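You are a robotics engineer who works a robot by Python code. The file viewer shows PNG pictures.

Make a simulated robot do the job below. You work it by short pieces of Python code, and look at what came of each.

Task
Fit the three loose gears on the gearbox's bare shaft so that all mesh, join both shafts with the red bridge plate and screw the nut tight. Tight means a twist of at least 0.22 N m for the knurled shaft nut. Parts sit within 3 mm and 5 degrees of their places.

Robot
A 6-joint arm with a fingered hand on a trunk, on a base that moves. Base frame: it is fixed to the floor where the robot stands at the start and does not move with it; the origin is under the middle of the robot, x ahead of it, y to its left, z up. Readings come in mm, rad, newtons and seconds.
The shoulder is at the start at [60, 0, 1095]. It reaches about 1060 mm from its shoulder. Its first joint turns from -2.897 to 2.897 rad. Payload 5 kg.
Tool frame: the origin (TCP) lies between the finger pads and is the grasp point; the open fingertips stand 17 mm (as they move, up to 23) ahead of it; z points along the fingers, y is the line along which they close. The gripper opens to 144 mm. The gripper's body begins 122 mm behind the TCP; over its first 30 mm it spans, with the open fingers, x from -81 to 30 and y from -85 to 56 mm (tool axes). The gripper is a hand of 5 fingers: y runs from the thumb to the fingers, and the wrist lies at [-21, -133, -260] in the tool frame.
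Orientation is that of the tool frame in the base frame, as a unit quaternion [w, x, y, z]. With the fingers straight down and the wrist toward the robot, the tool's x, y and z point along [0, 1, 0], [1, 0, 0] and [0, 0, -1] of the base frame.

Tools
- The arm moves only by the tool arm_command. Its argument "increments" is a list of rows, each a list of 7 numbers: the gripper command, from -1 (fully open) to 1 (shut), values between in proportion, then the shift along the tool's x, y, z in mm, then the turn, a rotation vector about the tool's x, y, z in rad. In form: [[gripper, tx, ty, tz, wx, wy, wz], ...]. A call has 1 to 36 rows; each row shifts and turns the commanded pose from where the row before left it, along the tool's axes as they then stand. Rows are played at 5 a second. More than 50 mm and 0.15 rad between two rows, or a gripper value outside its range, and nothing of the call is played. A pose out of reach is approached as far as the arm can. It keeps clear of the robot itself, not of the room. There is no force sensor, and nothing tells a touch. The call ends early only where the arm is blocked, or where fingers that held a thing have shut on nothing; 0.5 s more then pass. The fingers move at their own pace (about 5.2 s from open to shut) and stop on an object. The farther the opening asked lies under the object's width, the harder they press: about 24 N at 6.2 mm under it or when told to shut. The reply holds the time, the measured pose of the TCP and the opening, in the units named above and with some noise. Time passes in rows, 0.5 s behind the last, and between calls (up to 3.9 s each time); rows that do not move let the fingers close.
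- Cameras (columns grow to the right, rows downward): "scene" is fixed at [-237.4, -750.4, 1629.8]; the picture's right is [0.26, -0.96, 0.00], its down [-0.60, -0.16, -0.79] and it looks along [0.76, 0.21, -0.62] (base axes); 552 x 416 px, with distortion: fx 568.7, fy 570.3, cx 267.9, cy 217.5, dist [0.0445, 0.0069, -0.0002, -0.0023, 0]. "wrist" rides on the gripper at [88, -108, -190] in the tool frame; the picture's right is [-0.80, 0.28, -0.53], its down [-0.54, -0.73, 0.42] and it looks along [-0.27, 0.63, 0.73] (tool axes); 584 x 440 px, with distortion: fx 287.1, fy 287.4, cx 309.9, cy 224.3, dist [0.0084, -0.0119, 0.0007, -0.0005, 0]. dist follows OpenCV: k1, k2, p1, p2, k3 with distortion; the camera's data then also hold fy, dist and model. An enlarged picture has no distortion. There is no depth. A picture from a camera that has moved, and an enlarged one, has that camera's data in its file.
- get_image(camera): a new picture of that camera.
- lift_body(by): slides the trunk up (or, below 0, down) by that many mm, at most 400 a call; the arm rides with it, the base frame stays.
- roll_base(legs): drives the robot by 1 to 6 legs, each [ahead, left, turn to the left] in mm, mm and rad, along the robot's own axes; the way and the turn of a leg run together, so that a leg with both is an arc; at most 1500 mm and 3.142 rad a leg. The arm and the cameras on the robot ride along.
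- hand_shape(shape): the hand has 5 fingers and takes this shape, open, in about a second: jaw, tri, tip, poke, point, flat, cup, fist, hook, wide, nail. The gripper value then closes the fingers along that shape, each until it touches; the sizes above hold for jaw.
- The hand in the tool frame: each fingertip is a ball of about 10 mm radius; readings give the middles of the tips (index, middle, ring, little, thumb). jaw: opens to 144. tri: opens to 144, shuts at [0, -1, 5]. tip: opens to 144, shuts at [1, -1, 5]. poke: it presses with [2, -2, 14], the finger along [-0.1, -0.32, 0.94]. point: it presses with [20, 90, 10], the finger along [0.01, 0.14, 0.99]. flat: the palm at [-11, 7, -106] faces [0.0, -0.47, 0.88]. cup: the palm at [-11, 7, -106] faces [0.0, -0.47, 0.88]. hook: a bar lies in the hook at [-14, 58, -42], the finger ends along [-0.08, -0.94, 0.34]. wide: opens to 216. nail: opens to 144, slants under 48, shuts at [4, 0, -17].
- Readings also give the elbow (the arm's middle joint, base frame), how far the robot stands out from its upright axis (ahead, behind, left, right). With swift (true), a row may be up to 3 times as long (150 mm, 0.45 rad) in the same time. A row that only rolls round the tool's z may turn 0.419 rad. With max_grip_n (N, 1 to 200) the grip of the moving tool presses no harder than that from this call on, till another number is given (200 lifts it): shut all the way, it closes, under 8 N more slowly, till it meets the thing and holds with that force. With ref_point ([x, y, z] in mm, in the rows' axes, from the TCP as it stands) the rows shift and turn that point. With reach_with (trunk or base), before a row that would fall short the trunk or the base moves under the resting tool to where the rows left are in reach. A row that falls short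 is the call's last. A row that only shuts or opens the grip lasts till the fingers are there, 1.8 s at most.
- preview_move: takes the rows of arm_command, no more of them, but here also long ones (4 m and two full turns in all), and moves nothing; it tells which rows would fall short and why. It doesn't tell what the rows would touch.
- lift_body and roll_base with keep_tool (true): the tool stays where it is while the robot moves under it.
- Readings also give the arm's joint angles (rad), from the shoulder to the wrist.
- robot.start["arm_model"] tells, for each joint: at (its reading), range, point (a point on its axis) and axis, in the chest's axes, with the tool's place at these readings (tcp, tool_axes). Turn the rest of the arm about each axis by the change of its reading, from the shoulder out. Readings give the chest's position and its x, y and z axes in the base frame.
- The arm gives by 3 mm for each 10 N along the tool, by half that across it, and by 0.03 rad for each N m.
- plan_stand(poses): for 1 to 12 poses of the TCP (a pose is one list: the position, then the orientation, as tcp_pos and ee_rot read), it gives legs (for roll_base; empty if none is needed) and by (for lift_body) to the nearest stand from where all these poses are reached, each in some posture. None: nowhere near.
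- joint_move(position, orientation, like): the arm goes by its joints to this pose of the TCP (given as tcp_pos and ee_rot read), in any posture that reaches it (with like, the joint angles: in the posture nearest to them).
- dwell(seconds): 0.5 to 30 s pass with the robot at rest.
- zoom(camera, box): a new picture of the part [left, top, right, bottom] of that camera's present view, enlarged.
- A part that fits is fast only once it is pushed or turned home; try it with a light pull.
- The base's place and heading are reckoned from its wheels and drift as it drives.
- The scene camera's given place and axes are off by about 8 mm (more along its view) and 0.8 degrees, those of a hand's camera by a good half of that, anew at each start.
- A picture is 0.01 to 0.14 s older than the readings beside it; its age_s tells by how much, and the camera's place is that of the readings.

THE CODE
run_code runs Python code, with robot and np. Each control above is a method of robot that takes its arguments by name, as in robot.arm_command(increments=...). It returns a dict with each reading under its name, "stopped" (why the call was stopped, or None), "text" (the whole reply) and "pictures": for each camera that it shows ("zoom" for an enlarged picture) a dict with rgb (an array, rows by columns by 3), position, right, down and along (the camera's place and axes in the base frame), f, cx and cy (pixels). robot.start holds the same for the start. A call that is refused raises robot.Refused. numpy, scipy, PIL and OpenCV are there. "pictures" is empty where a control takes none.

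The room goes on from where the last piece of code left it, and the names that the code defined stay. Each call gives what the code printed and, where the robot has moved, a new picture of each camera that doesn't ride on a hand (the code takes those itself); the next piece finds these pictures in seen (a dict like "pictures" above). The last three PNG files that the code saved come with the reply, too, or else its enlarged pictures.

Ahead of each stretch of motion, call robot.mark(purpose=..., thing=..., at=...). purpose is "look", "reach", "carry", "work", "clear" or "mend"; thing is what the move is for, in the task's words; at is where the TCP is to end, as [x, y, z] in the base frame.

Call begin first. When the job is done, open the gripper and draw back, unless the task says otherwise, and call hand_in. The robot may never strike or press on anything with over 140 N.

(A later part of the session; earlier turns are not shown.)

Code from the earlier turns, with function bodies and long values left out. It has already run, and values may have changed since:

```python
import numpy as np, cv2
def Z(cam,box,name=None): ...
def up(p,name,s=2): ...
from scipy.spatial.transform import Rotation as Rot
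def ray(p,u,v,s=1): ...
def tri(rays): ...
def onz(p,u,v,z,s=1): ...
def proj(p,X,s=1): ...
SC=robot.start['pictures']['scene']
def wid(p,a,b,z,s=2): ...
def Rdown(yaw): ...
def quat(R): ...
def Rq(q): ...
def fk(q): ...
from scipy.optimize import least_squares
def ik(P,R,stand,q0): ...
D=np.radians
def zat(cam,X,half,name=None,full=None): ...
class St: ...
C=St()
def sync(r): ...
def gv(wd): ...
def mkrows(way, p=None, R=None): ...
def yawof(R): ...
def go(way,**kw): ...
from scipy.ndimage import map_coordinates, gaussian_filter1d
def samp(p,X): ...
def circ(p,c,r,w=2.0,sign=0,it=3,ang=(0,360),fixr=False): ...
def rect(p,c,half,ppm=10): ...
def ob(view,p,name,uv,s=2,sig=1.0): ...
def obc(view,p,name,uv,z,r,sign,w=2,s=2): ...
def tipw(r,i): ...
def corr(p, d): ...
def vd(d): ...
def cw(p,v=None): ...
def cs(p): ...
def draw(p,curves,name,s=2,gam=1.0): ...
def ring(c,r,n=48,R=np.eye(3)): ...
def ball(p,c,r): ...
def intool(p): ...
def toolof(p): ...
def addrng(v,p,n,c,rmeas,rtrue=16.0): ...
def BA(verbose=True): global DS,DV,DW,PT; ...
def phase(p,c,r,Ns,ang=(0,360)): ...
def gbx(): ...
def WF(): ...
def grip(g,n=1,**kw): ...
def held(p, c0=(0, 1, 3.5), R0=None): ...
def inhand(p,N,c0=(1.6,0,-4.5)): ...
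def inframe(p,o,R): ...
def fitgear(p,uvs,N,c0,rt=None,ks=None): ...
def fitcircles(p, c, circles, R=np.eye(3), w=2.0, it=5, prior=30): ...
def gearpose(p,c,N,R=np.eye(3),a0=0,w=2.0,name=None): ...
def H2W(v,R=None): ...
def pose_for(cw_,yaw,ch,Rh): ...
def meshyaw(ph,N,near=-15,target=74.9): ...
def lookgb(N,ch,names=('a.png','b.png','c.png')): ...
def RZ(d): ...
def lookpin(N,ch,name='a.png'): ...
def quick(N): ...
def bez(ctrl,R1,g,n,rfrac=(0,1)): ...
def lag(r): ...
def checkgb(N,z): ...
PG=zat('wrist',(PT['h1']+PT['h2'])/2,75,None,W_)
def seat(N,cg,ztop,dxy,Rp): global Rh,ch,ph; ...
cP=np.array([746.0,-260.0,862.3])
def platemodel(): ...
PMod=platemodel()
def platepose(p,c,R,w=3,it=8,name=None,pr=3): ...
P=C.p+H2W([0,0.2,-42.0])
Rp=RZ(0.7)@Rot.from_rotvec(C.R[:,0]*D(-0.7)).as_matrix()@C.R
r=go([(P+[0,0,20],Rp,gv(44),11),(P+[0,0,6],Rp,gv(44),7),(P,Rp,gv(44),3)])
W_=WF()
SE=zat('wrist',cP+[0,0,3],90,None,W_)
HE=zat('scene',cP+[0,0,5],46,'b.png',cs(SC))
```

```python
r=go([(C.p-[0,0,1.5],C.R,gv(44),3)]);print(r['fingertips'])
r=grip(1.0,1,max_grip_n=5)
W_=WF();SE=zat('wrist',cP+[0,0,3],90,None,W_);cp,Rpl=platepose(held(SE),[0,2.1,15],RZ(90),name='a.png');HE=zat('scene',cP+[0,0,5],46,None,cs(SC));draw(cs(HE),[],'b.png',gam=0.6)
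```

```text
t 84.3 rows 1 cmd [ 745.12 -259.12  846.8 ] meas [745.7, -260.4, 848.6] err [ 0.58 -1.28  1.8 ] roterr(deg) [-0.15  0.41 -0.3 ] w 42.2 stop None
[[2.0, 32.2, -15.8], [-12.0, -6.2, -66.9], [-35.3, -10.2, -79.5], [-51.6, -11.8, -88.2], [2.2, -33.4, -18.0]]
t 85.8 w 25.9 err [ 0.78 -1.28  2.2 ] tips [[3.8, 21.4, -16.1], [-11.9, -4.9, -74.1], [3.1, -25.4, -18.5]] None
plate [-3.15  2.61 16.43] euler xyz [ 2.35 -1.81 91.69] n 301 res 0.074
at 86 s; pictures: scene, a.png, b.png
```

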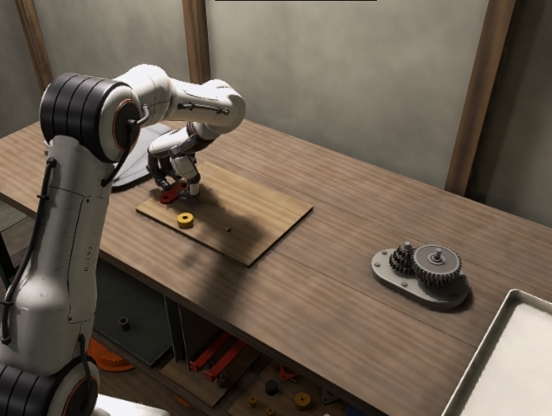

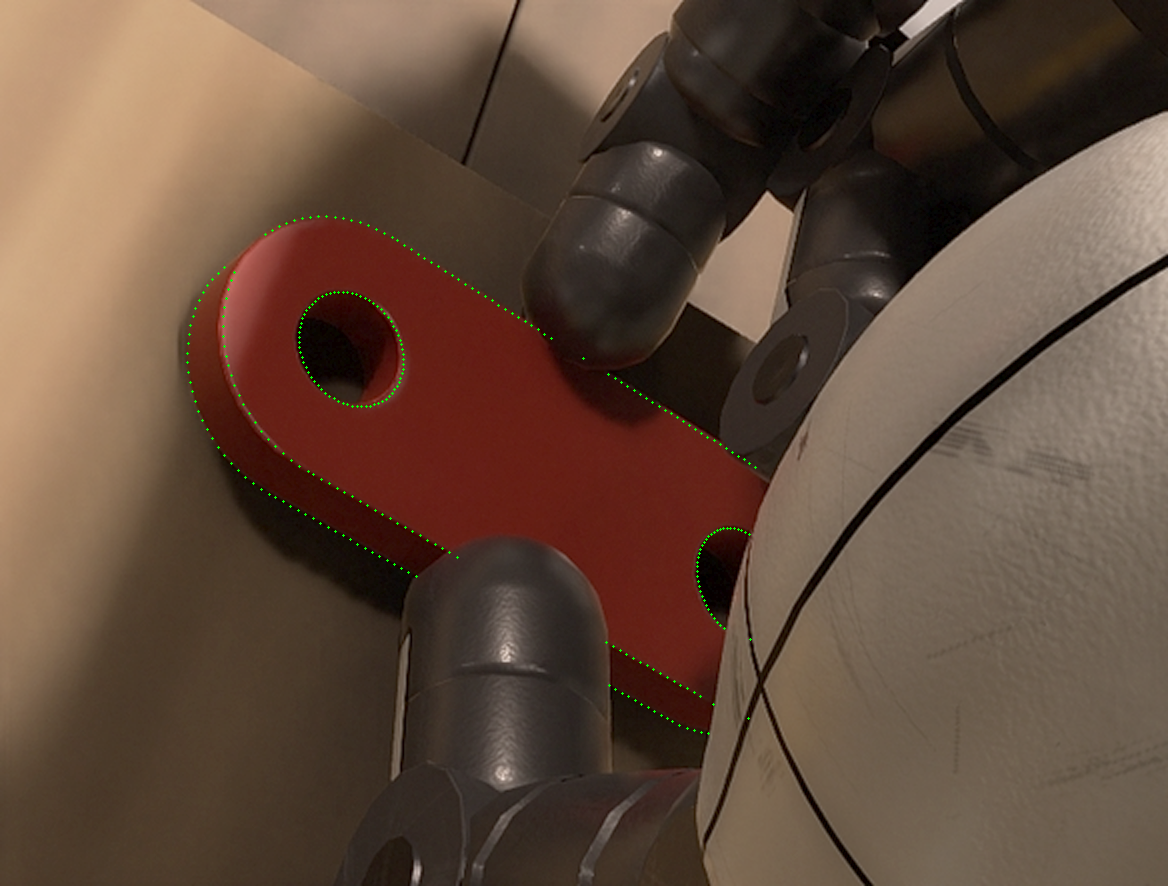

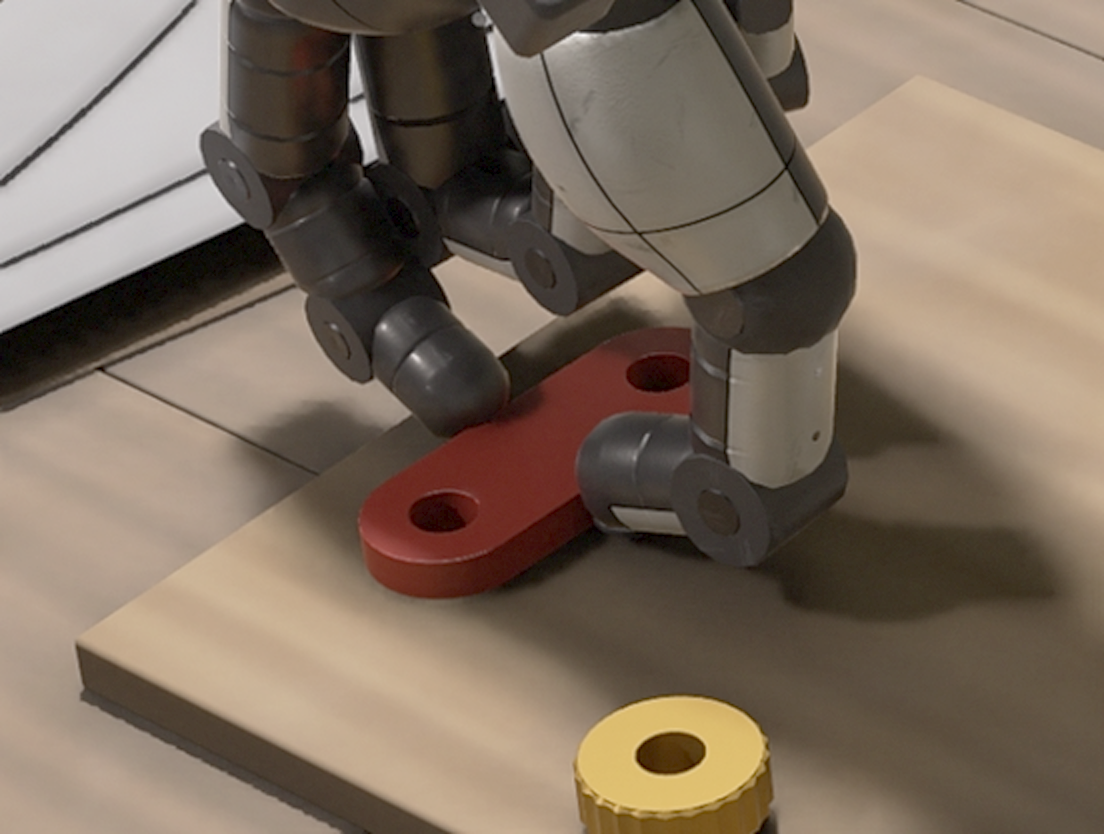

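```python
g=1.0
robot.mark(purpose='carry',thing='red bridge plate',at=[617,-817,906])
r=go([(C.p+[0,0,24],C.R,g,8)]);print(r['fingertips'])
W_=WF();SE=zat('wrist',C.p+[0,0,15],90,None,W_);cp,Rpl=platepose(held(SE),cp,Rpl,name='a.png');HE=zat('scene',C.p+[0,0,15],46,None,cs(SC));draw(cs(HE),[],'b.png',gam=0.6)
```

```text
t 86.8 rows 3 cmd [ 745.12 -259.12  870.8 ] meas [747.3, -260.3, 871.7] err [ 2.18 -1.18  0.9 ] roterr(deg) [-0.17  0.3  -0.3 ] w 24.0 stop None
[[3.9, 21.0, -16.4], [-11.8, -3.9, -81.4], [-36.7, -7.6, -89.7], [-51.9, -9.0, -97.8], [3.1, -25.4, -18.5]]
plate [-0.57  1.42  6.76] euler xyz [ 4.15  6.72 94.81] n 115 res 0.114
at 87 s; pictures: scene, a.png, b.png
```

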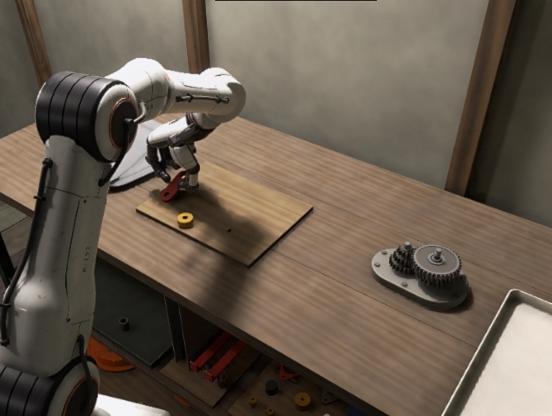

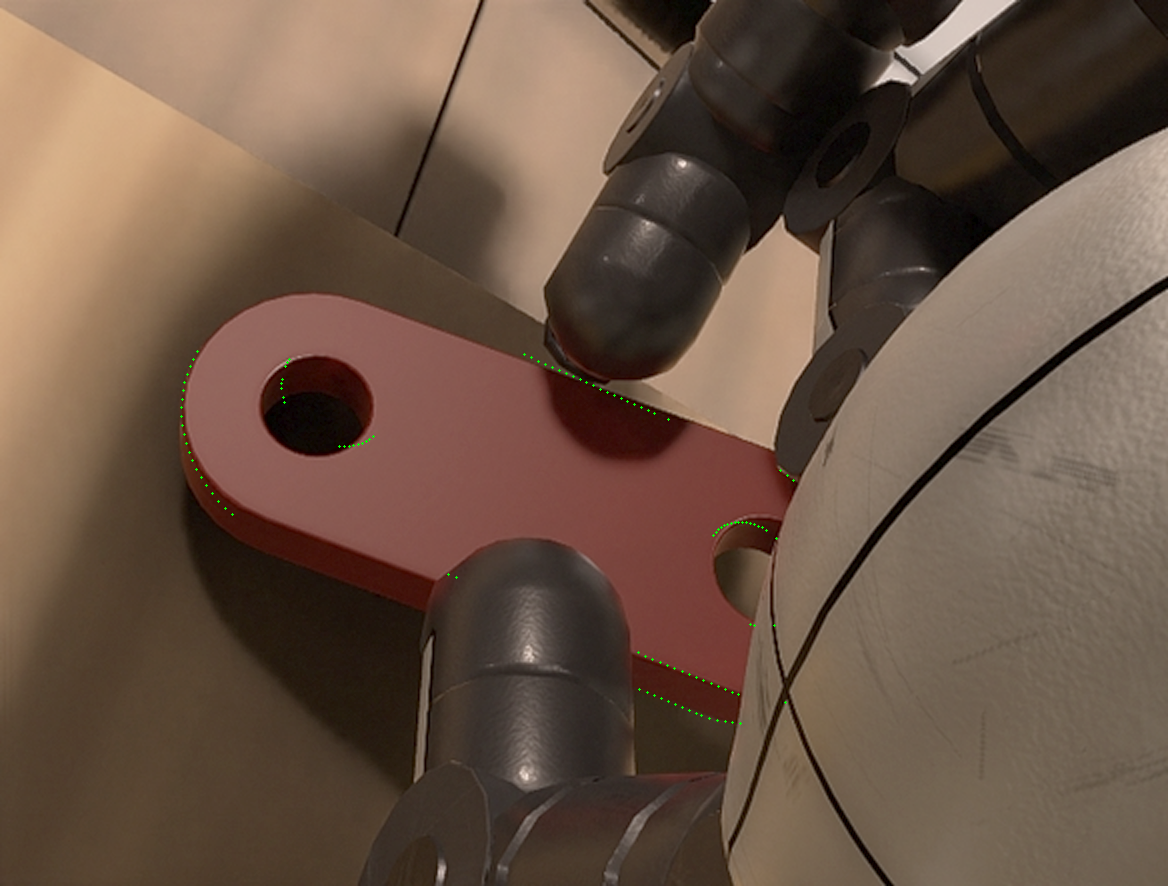

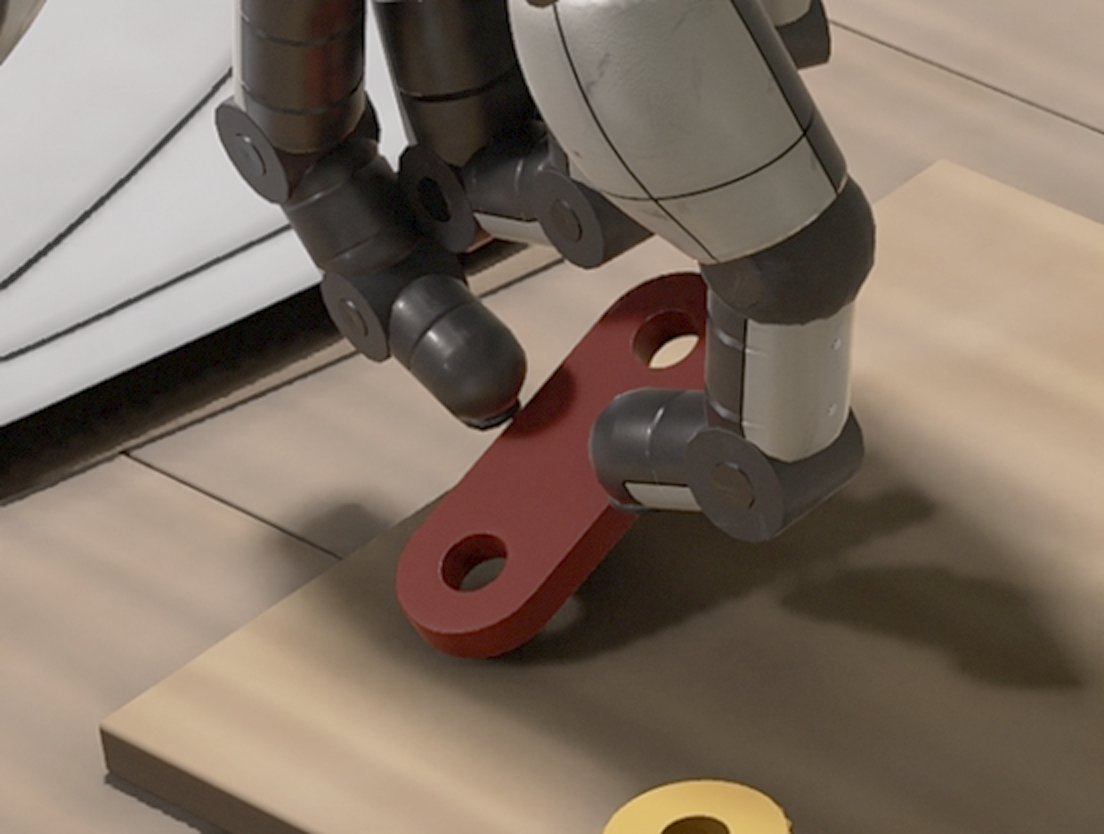

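```python
print('pile corner',onz(cs(HE),632,250,850,2),onz(cs(SC),178,160,850),onz(cs(SC),112,188,850))
Pd=C.p-[0,0,21.5];u=np.array([np.cos(D(66.5)),np.sin(D(66.5)),0])
robot.mark(purpose='mend',thing='red bridge plate',at=(Pd+24*u).tolist())
r=go([(Pd+[0,0,6],C.R,g,8),(Pd,C.R,g,3)]);print(r['fingertips'])
if r['width']>20:
    r=go([(Pd+24*u,RZ(1.0)@C.R,g,6)]);print(r['fingertips'])
W_=WF();SE=zat('wrist',C.p+[0,0,15],90,None,W_);cp,Rpl=platepose(held(SE),[-2.5,2,13],RZ(91),name='a.png',pr=30);HE=zat('scene',C.p+[0,0,15],46,None,cs(SC));draw(cs(HE),[],'b.png',gam=0.6)
```

```text
pile corner [ 854.2  -228.16  850.  ] [ 889.48 -209.49  850.  ] [ 736.64 -105.44  850.  ]
t 88.0 rows 4 cmd [ 745.12 -259.12  849.3 ] meas [747.0, -261.6, 852.3] err [ 1.88 -2.48  3.  ] roterr(deg) [ 0.01  0.03 -0.41] w 24.7 stop None
[[3.9, 21.0, -16.4], [-11.8, -3.9, -81.4], [-36.7, -7.6, -89.7], [-51.9, -9.0, -97.8], [4.4, -26.4, -17.6]]
t 89.3 rows 5 cmd [ 754.69 -237.11  849.3 ] meas [756.5, -238.4, 850.8] err [ 1.81 -1.29  1.5 ] roterr(deg) [-0.2   0.18 -0.36] w 24.7 stop None
[[3.9, 21.0, -16.4], [-11.8, -3.9, -81.4], [-36.7, -7.6, -89.7], [-51.9, -9.0, -97.8], [4.4, -26.4, -17.6]]
plate [-2.39  3.18 11.61] euler xyz [ 0.54  0.26 90.1 ] n 321 res 0.104
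at 89 s; pictures: scene, a.png, b.png
```

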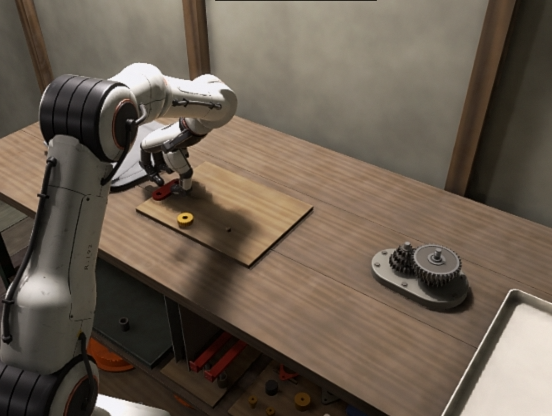

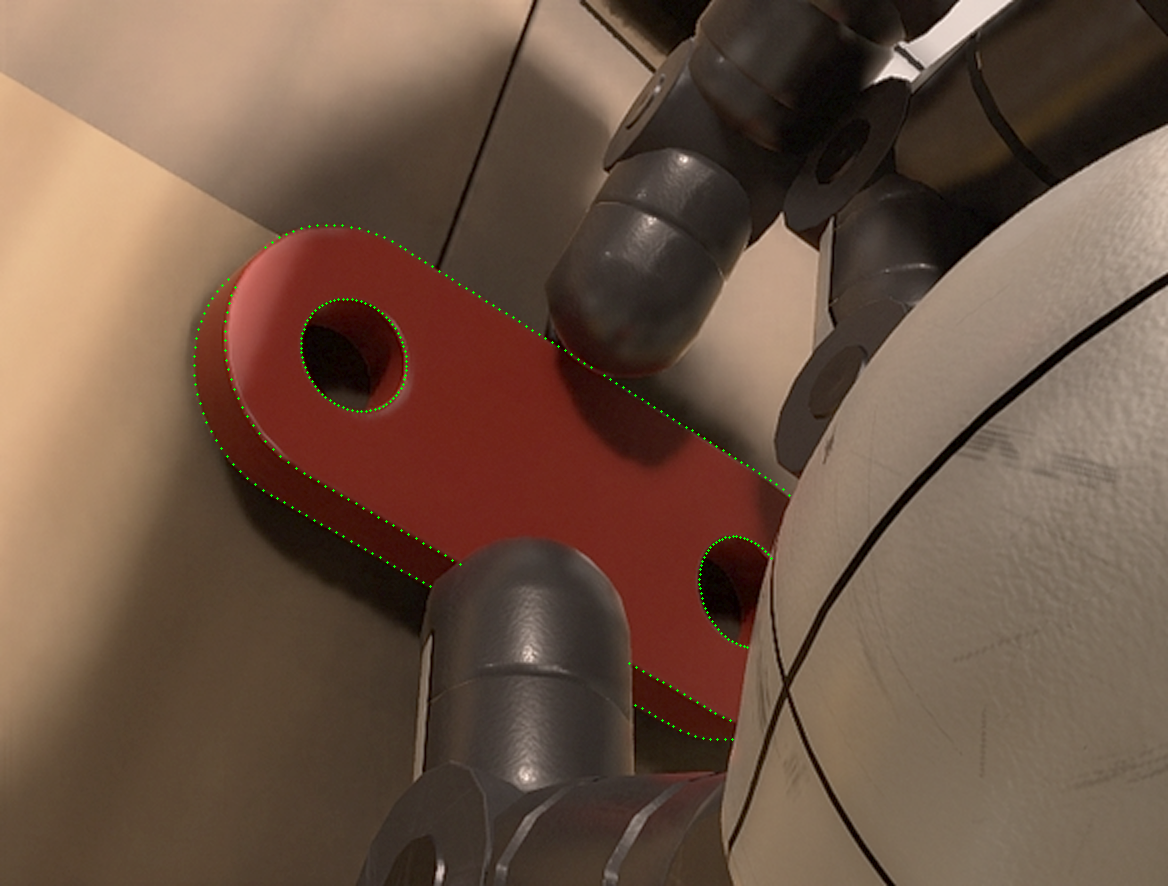

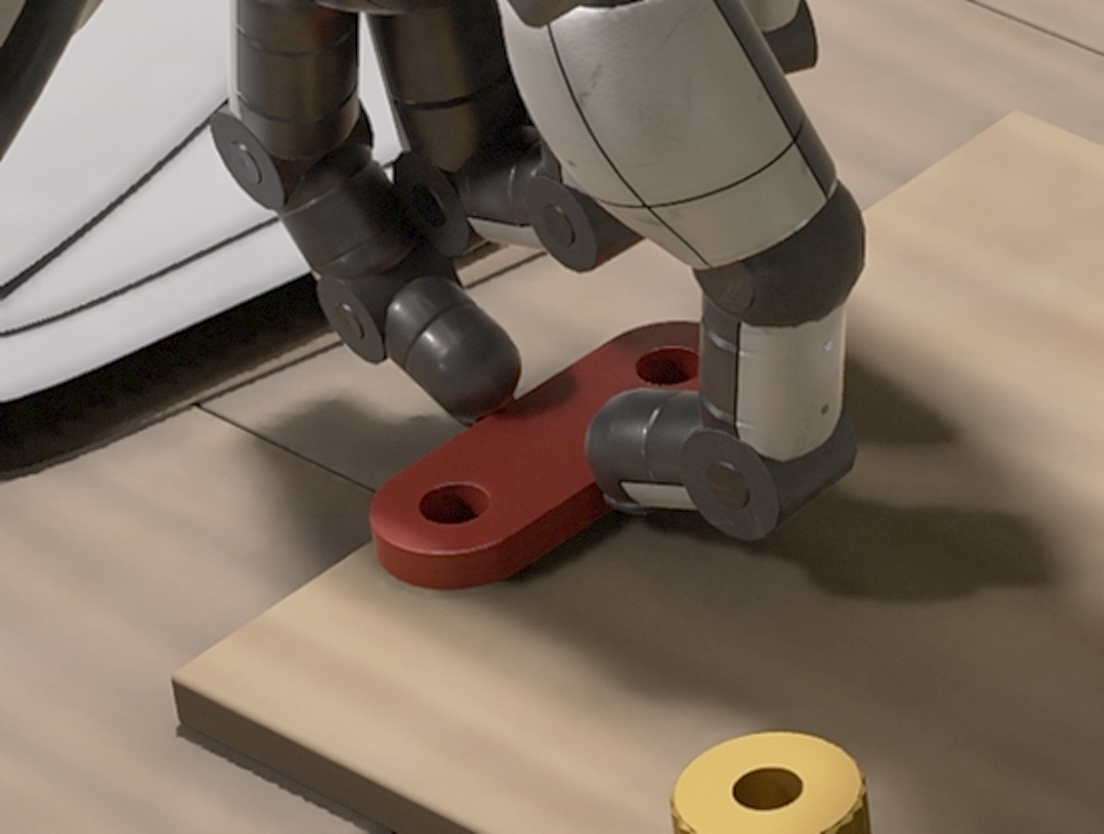

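```python
r=go([(C.p+3.5*u,RZ(1.0)@C.R,g,6)])
r=grip(gv(40),1,max_grip_n=200)
def pitchR(yaw,deg): 
    R=Rdown(D(yaw));return Rot.from_rotvec(R[:,0]*D(deg)).as_matrix()@R
cP=np.array([754.0,-236.0,862.2]);OFF=np.array([1.5,-1.4,0.6]);Rp=pitchR(68.4,8)
robot.mark(purpose='mend',thing='red bridge plate',at=[754.3,-235.4,865.3])
r=go([(C.p+[0,0,16],C.R,gv(46),16),(cP+[0,0,48]-OFF+2*u,Rp,gv(46),25)])
r=robot.hand_shape(shape='tri');print(r['width'],r['fingertips'])
r=go([(cP+[0,0,28]-OFF+0.7*u,Rp,gv(48),1.3)]);print(r['fingertips'])
W_=WF();SE=zat('wrist',cP,90,None,W_);cpw,Rpw=platepose(cw(SE),cP,RZ(-22),name='a.png',pr=300);print(toolof(SE)[0]);HE=zat('scene',cP,46,None,cs(SC));draw(cs(HE),[],'b.png',gam=0.6)
```

```text
t 89.7 rows 1 cmd [ 756.08 -233.9   849.3 ] meas [756.5, -235.6, 850.5] err [ 0.42 -1.7   1.2 ] roterr(deg) [-0.2   0.17 -0.3 ] w 24.7 stop None
t 91.4 w 39.8 err [ 2.02 -1.7   0.1 ] tips [[3.5, 30.0, -15.5], [-11.8, -4.5, -67.4], [1.5, -32.3, -17.4]] None
t 92.5 rows 3 cmd [ 753.3  -232.77  909.6 ] meas [755.4, -235.6, 911.1] err [ 2.1  -2.83  1.5 ] roterr(deg) [ 0.19  0.06 -0.24] w 42.9 stop None
132.9 [[10.1, 78.4, 6.3], [-13.8, 71.4, 4.9], [-35.7, -9.5, -77.2], [-50.8, -10.5, -88.2], [1.1, -81.7, 2.8]]
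t 97.0 rows 16 cmd [ 752.78 -233.96  889.6 ] meas [755.6, -235.3, 890.3] err [ 2.82 -1.34  0.7 ] roterr(deg) [ 0.32  0.14 -0.36] w 48.1 stop None
[[11.7, 34.2, 6.0], [-13.1, 32.7, 5.0], [-34.6, -9.2, -77.5], [-52.5, -11.5, -87.6], [0.3, -35.1, 4.5]]
plate [ 754.55 -238.08  861.63] euler xyz [ -0.     0.   -21.73] n 360 res 0.117
[ 755.65 -236.06  890.04]
at 97 s; pictures: scene, a.png, b.png
```

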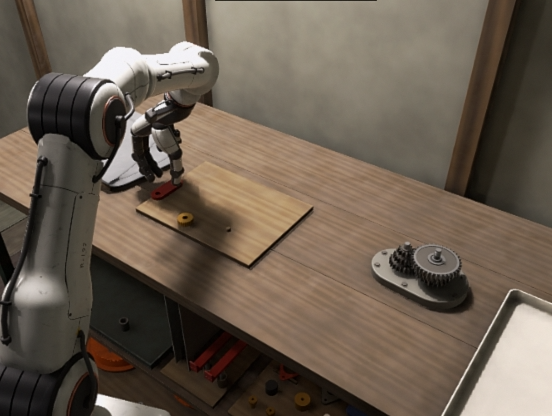

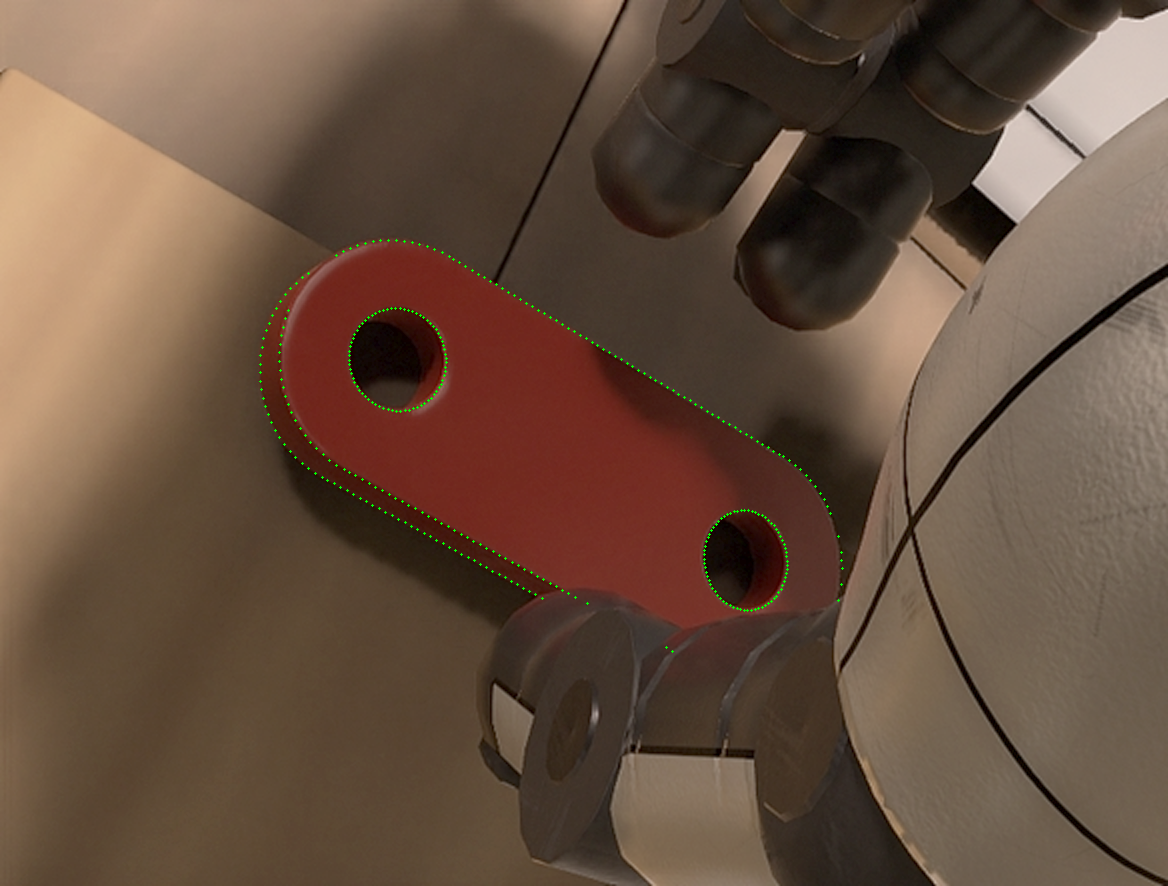

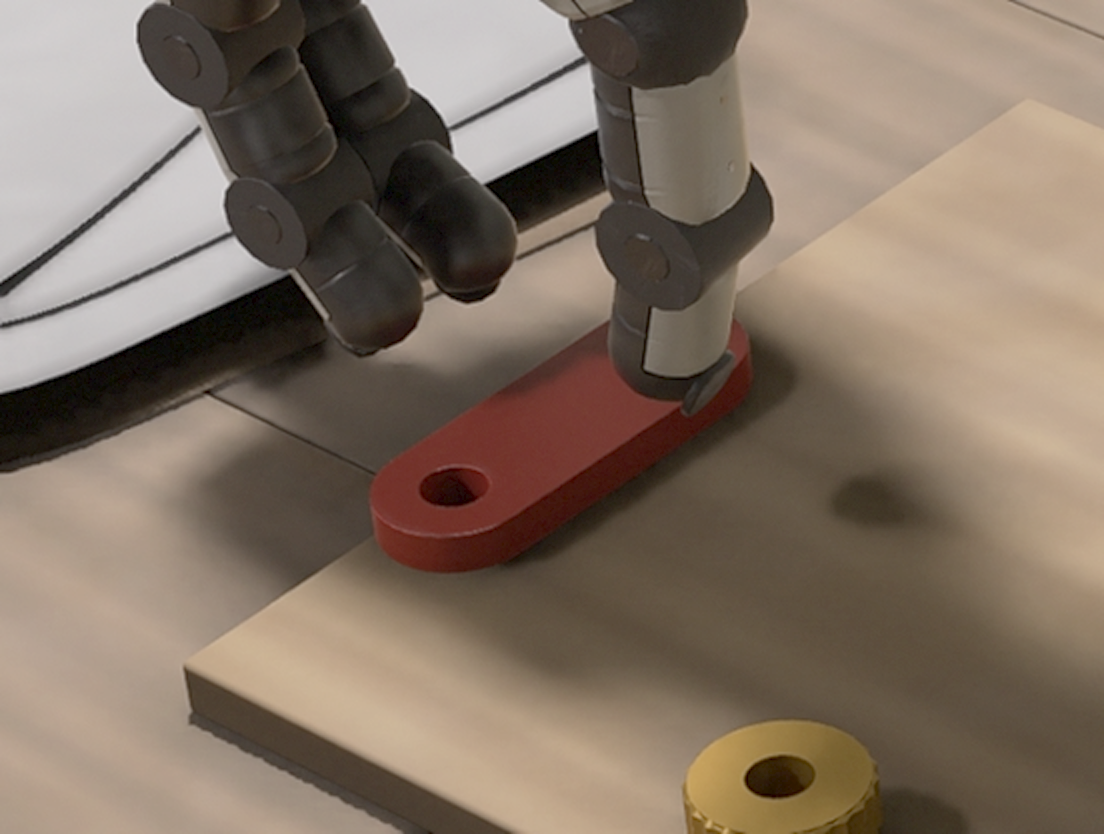

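```python
P=C.p-0.9*u-[0,0,24.8]
r=go([(P+[0,0,6],C.R,gv(44),10),(P,C.R,gv(44),3)]);print(r['fingertips'])
g=gv(18);r=grip(g,2,max_grip_n=12)
R8=Rot.from_euler('y',-8,degrees=True).as_matrix()@RZ(90)
W_=WF();SE=zat('wrist',C.p,90,None,W_);cp,Rpl=platepose(held(SE),[0,0,-4],R8,pr=20)
if r['width']>24:
    robot.mark(purpose='carry',thing='red bridge plate',at=[615,-813.5,928])
    r=go([(C.p+[0,0,6],C.R,g,6),(C.p+[0,0,24],C.R,g,9)]);print(r['fingertips'])
W_=WF();SE=zat('wrist',C.p,90,None,W_);cp,Rpl=platepose(held(SE),cp,Rpl,name='a.png',pr=5);HE=zat('scene',C.p,46,None,cs(SC));draw(cs(HE),[],'b.png',gam=0.6)
```

```text
t 98.1 rows 4 cmd [ 752.42 -234.78  864.8 ] meas [754.1, -234.1, 867.2] err [1.68 0.68 2.4 ] roterr(deg) [ 0.32  0.14 -0.36] w 41.7 stop None
[[11.2, 32.0, 5.9], [-13.5, 32.0, 5.4], [-35.1, -9.2, -79.4], [-52.4, -11.5, -88.5], [0.0, -33.2, 4.6]]
t 99.4 w 26.0 err [ 1.48 -0.32  2.2 ] tips [[12.1, 23.4, 6.2], [-11.6, 24.5, 5.1], [0.0, -22.9, 4.2]] None
plate [-1.35 -0.38 -4.84] euler xyz [-8.17 -0.45 91.22] n 263 res 0.104
t 100.5 rows 3 cmd [ 752.42 -234.78  888.8 ] meas [753.5, -235.8, 890.0] err [ 1.08 -1.02  1.2 ] roterr(deg) [ 0.33  0.25 -0.39] w 19.0 stop None
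[[11.7, 18.1, 4.9], [-13.5, 19.9, 4.9], [-35.9, -6.0, -93.0], [-52.8, -8.1, -100.3], [0.1, -17.9, 4.0]]
plate [ -0.52  -4.51 -15.64] euler xyz [-11.91   1.63  93.21] n 156 res 0.093
at 100 s; pictures: scene, a.png, b.png
```

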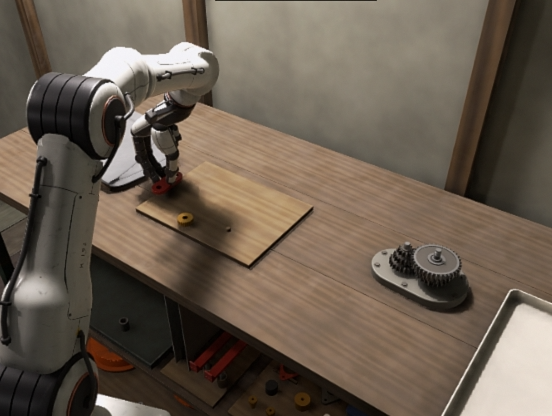

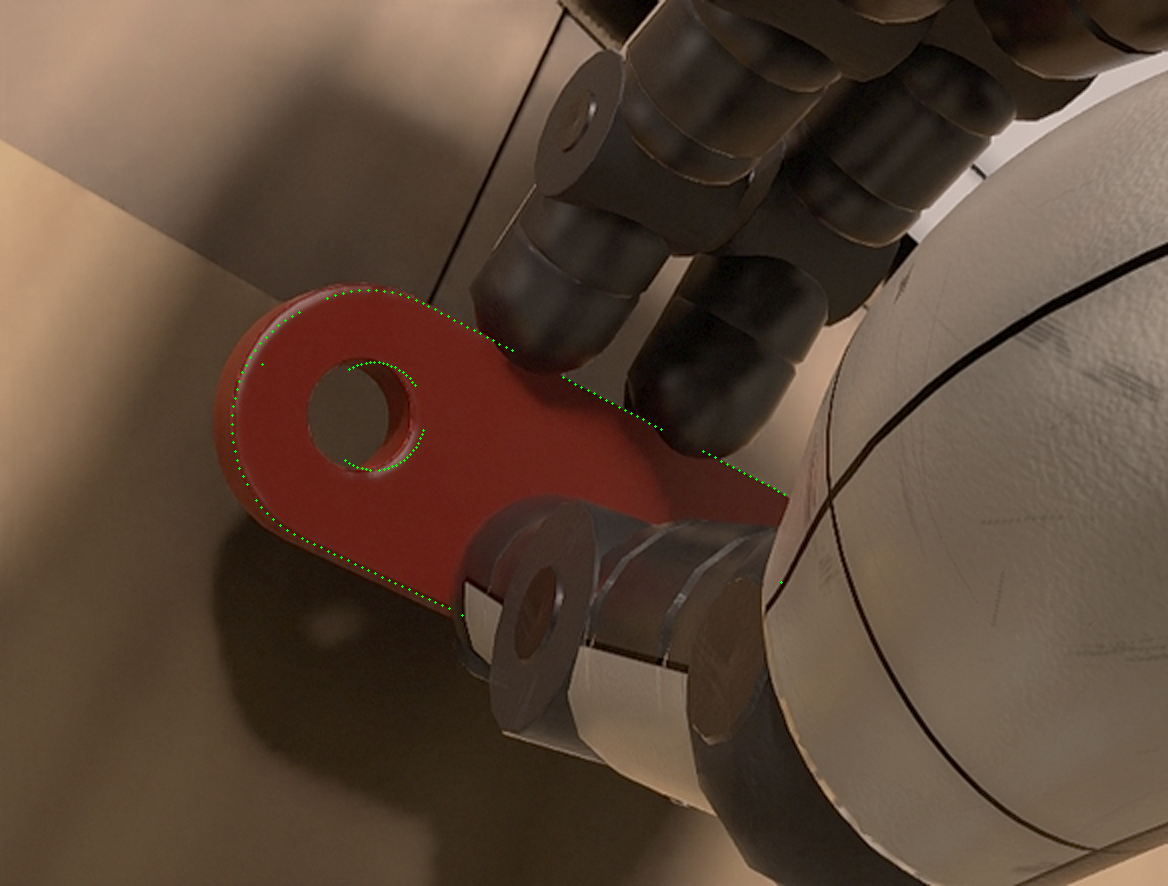

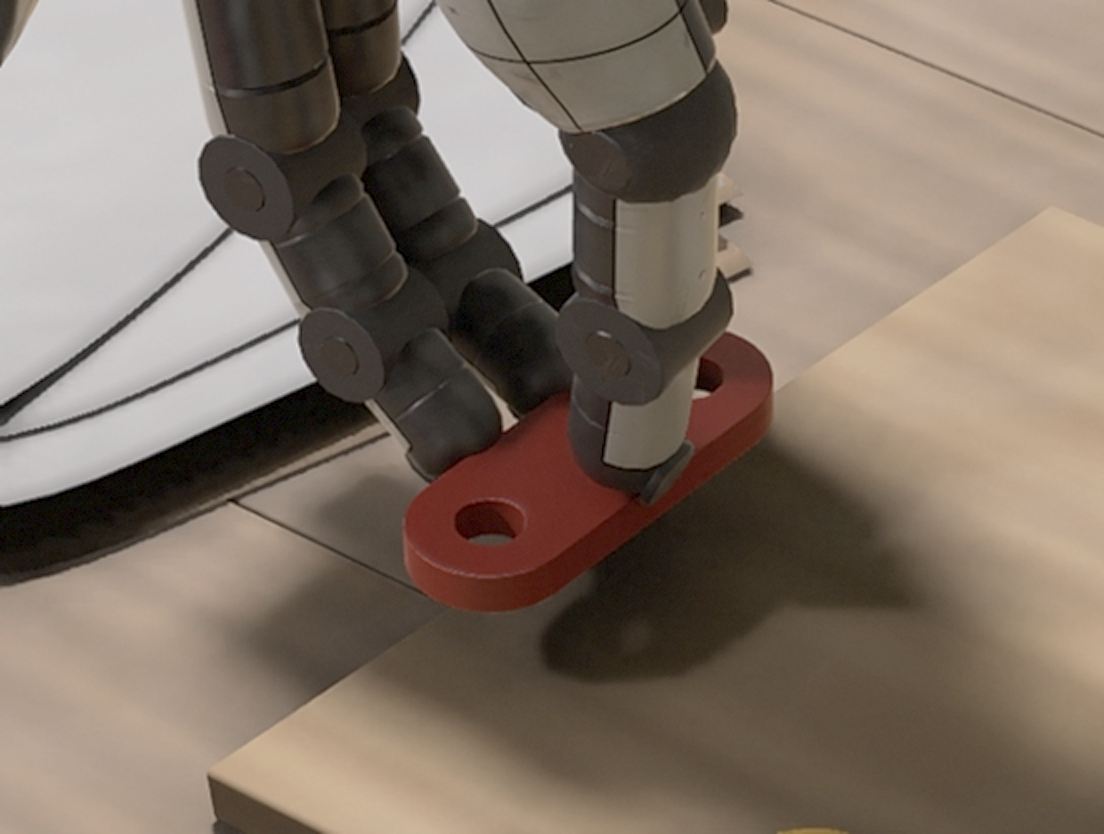

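```python
qw=cw(SE);qs=cs(HE)
h,e=tri([ray(qw,360,415,2),ray(qs,490,521,2)]);print('h1',h,e)
c0=h+28.75*np.array([np.cos(D(-21)),np.sin(D(-21)),0])
for roll in (0,8):
    c1,R1=platepose(qw,c0,RZ(-21)@Rot.from_euler('x',roll,degrees=True).as_matrix(),w=2,pr=5)
for i in (0,1,4): print('tip in plate frame',R1.T@(tipw(r,i)-c1))
Z1=zat('wrist',C.p-[0,0,8],55,None,W_);draw(cw(Z1),[],'a.png',gam=0.55)
Z2=zat('scene',C.p-[0,0,8],26,None,cs(SC));draw(cs(Z2),[],'b.png',gam=0.5)
draw(qs,[c1+np.c_[PMod[:,:2],0*PMod[:,0]]@R1.T]+[ball(qs,tipw(r,i),rr) for i,rr in ((0,9.6),(1,9.6),(4,11.3))],'c.png',gam=0.6)
```

```text
h1 [ 725.41 -232.8   882.88] [np.float64(0.3439388617560204), np.float64(0.34393886175591953)]
plate [ 754.95 -240.07  876.03] euler xyz [  9.61   3.2  -16.93] n 209 res 0.073
plate [ 754.47 -240.75  877.68] euler xyz [ 11.97   1.78 -17.58] n 206 res 0.073
tip in plate frame [-12.96  23.03  -0.09]
tip in plate frame [12.3  22.96  0.32]
tip in plate frame [ -4.27 -11.28  13.28]
at 100 s; pictures: a.png, b.png, c.png
```

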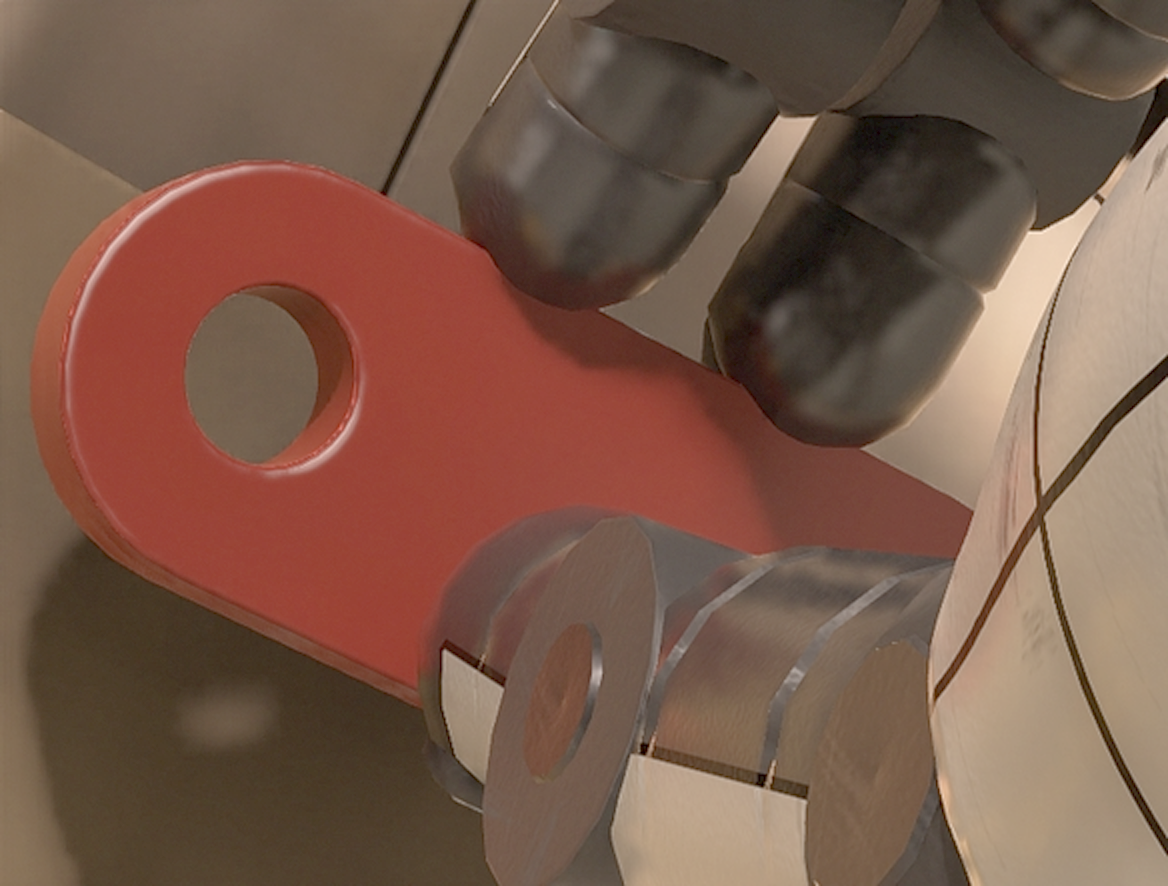

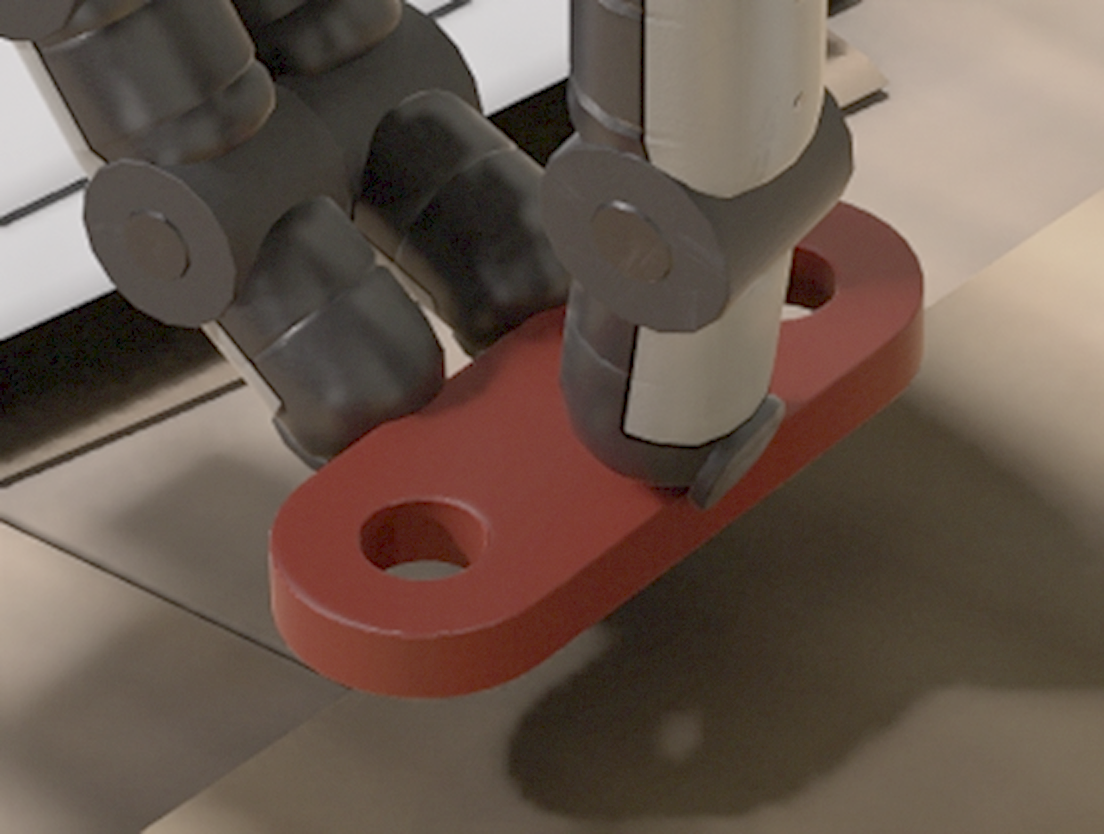

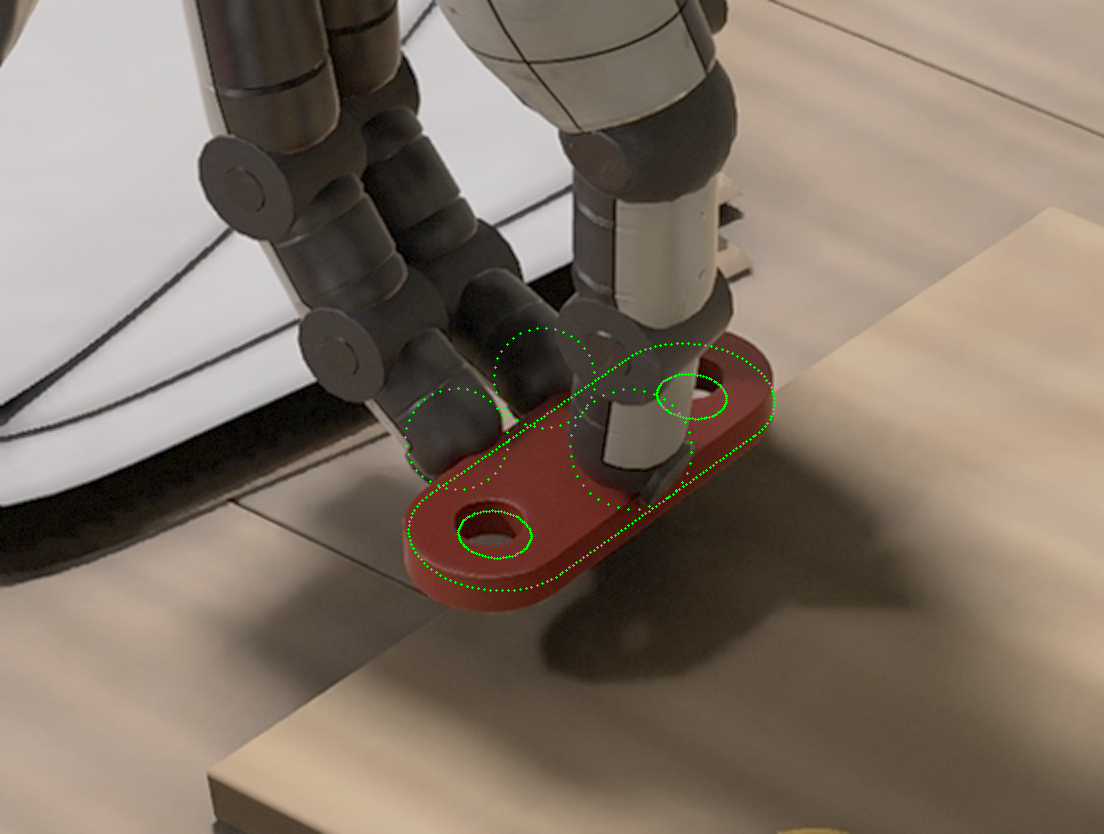

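```python
def sdf(Y,hole):
    x=abs(Y[:,0]);y=Y[:,1]
    return np.hypot(x-28.75,y)-6.75 if hole else np.hypot(np.maximum(x-28.75,0),y)-15.85
def manfit(sets,c,R):
    def f(x):
        R2=R@Rot.from_rotvec(x[3:6]).as_matrix();out=[]
        for p,uvs,hole,sh in sets:
            rs=[ray(p,*uv,2) for uv in uvs];o=R2.T@(rs[0][0]+sh*x[6:9]-x[:3]);d=np.array([a[1] for a in rs])@R2
            out+=list(sdf(o+d*(-o[2]/d[:,2])[:,None],hole)/0.15)
        return np.r_[out,x[6:9]/0.7]
    s=least_squares(f,[*c,0,0,0,0,0,0],x_scale='jac',loss='soft_l1');R=R@Rot.from_rotvec(s.x[3:6]).as_matrix()
    print(s.x[:3],Rot.from_matrix(R).as_euler('xyz',degrees=True),s.x[6:],np.sqrt(np.mean(s.fun**2))*0.15);return s.x[:3],R
c1,R1=manfit([(cw(Z1),[(400,203),(450,229),(620,317),(700,358),(880,459),(960,505),(270,164),(190,180),(130,222),(85,290),(66,380),(80,470),(120,535),(200,587),(300,636),(400,686)],0,1),
(cw(Z1),[(270,283),(330,305),(358,370),(340,435),(280,468),(215,440),(184,375),(205,312)],1,1),
(cs(Z2),[(270,530),(300,598),(400,635),(480,632),(540,605),(600,558),(660,512),(800,400),(880,335),(922,280),(900,230),(845,202),(460,368),(310,478)],0,0),
(cs(Z2),[(424,499),(489,533),(430,580),(360,535),(835,280)],1,0)],c0,RZ(-21))
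for i in (0,1,4): print('tip in plate frame',R1.T@(tipw(r,i)-c1))
out=[c1+np.c_[PMod[:,:2],0*PMod[:,0]]@R1.T]
for q,nm in ((cw(Z1),'a.png'),(cs(Z2),'b.png')): draw(q,out+[ball(q,tipw(r,i),rr) for i,rr in ((0,9.6),(1,9.6),(4,11.3))],nm,gam=0.55)
```

```text
[ 753.3  -241.14  882.18] [  7.69  -0.62 -18.03] [-0.25  0.67 -0.03] 0.27353980631809693
tip in plate frame [-11.98  23.07  -2.39]
tip in plate frame [13.28 23.02 -3.06]
tip in plate frame [ -2.76 -12.12   8.01]
at 100 s; pictures: a.png, b.png
```

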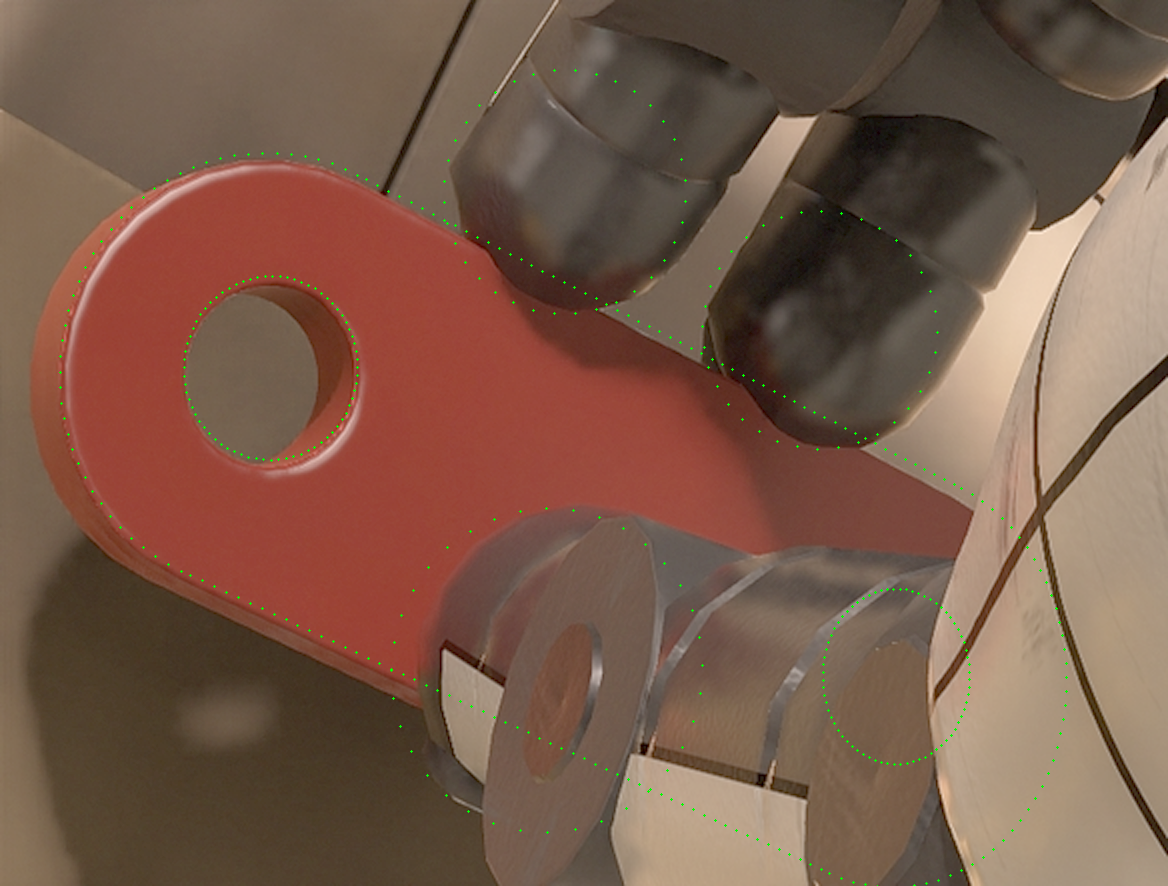

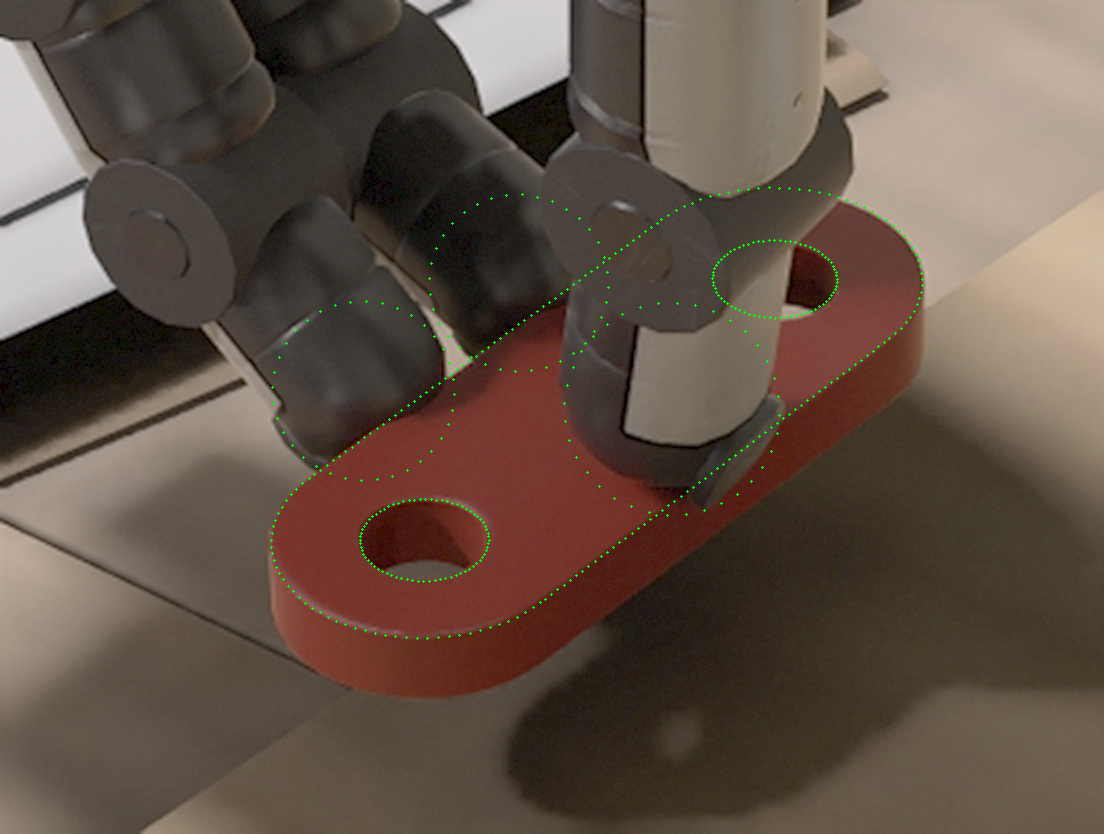

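```python
BOX=[215,225,345,323]
A0=Z('wrist',BOX)
tp,Rt_=toolof(Z1);Rw=Rt_@Rdown(0).T;cp=Rw.T@(c1-[-0.25,0.67,0]-tp);Rpl=Rw.T@R1;print(cp,Rot.from_matrix(Rpl).as_euler('xyz',degrees=True))
def plate_for(c,yaw):
    Rw=RZ(yaw)@Rpl.T;return np.array(c,float)-Rw@cp,Rw@Rdown(0)
ex=np.array([0.9336,-0.358,0]);ey=np.array([0.358,0.9336,0])
tgt=np.array([676,-193.4,881])+115*ex-290*ey
P,Rp=plate_for(tgt,-22);P=P-OFF;print(P,yawof(Rp))
way=bez([C.p+25*ex-60*ey+[0,0,4],P+70*ey,P],Rp,g,15)
pv=robot.preview_move(increments=mkrows(way)[0])['text'];print(pv)
if pv.startswith('every'):
    r=go(way);print(r['fingertips'])
    A1=Z('wrist',BOX);draw(cw(A0),[],'a.png',gam=0.6);draw(cw(A1),[],'b.png',gam=0.6)
    Z2=zat('scene',C.p-[0,0,8],30,None,cs(SC));draw(cs(Z2),[],'c.png',gam=0.5)
```

```text
[-4.45 -0.97 -9.32] [ 15.5   -1.55 -86.27]
[ 680.21 -497.42  888.19] 64.12463211832554
every row is in reach
fingertips at the last pose, as now bent (base frame): [[678.0, -478.0, 880.0], [701.0, -487.0, 879.0], [723.0, -497.0, 981.0], [739.0, -504.0, 988.0], [674.0, -514.0, 891.0]]
t 103.9 rows 15 cmd [ 680.21 -497.42  888.19] meas [680.9, -499.2, 890.0] err [ 0.69 -1.78  1.81] roterr(deg) [ 0.26  0.09 -0.08] w 18.0 stop None
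[[12.1, 18.9, 4.9], [-13.8, 19.0, 7.0], [-35.1, -10.4, -78.9], [-52.4, -10.9, -87.1], [0.6, -20.8, 3.8]]
at 104 s; pictures: scene, a.png, b.png, c.png
```

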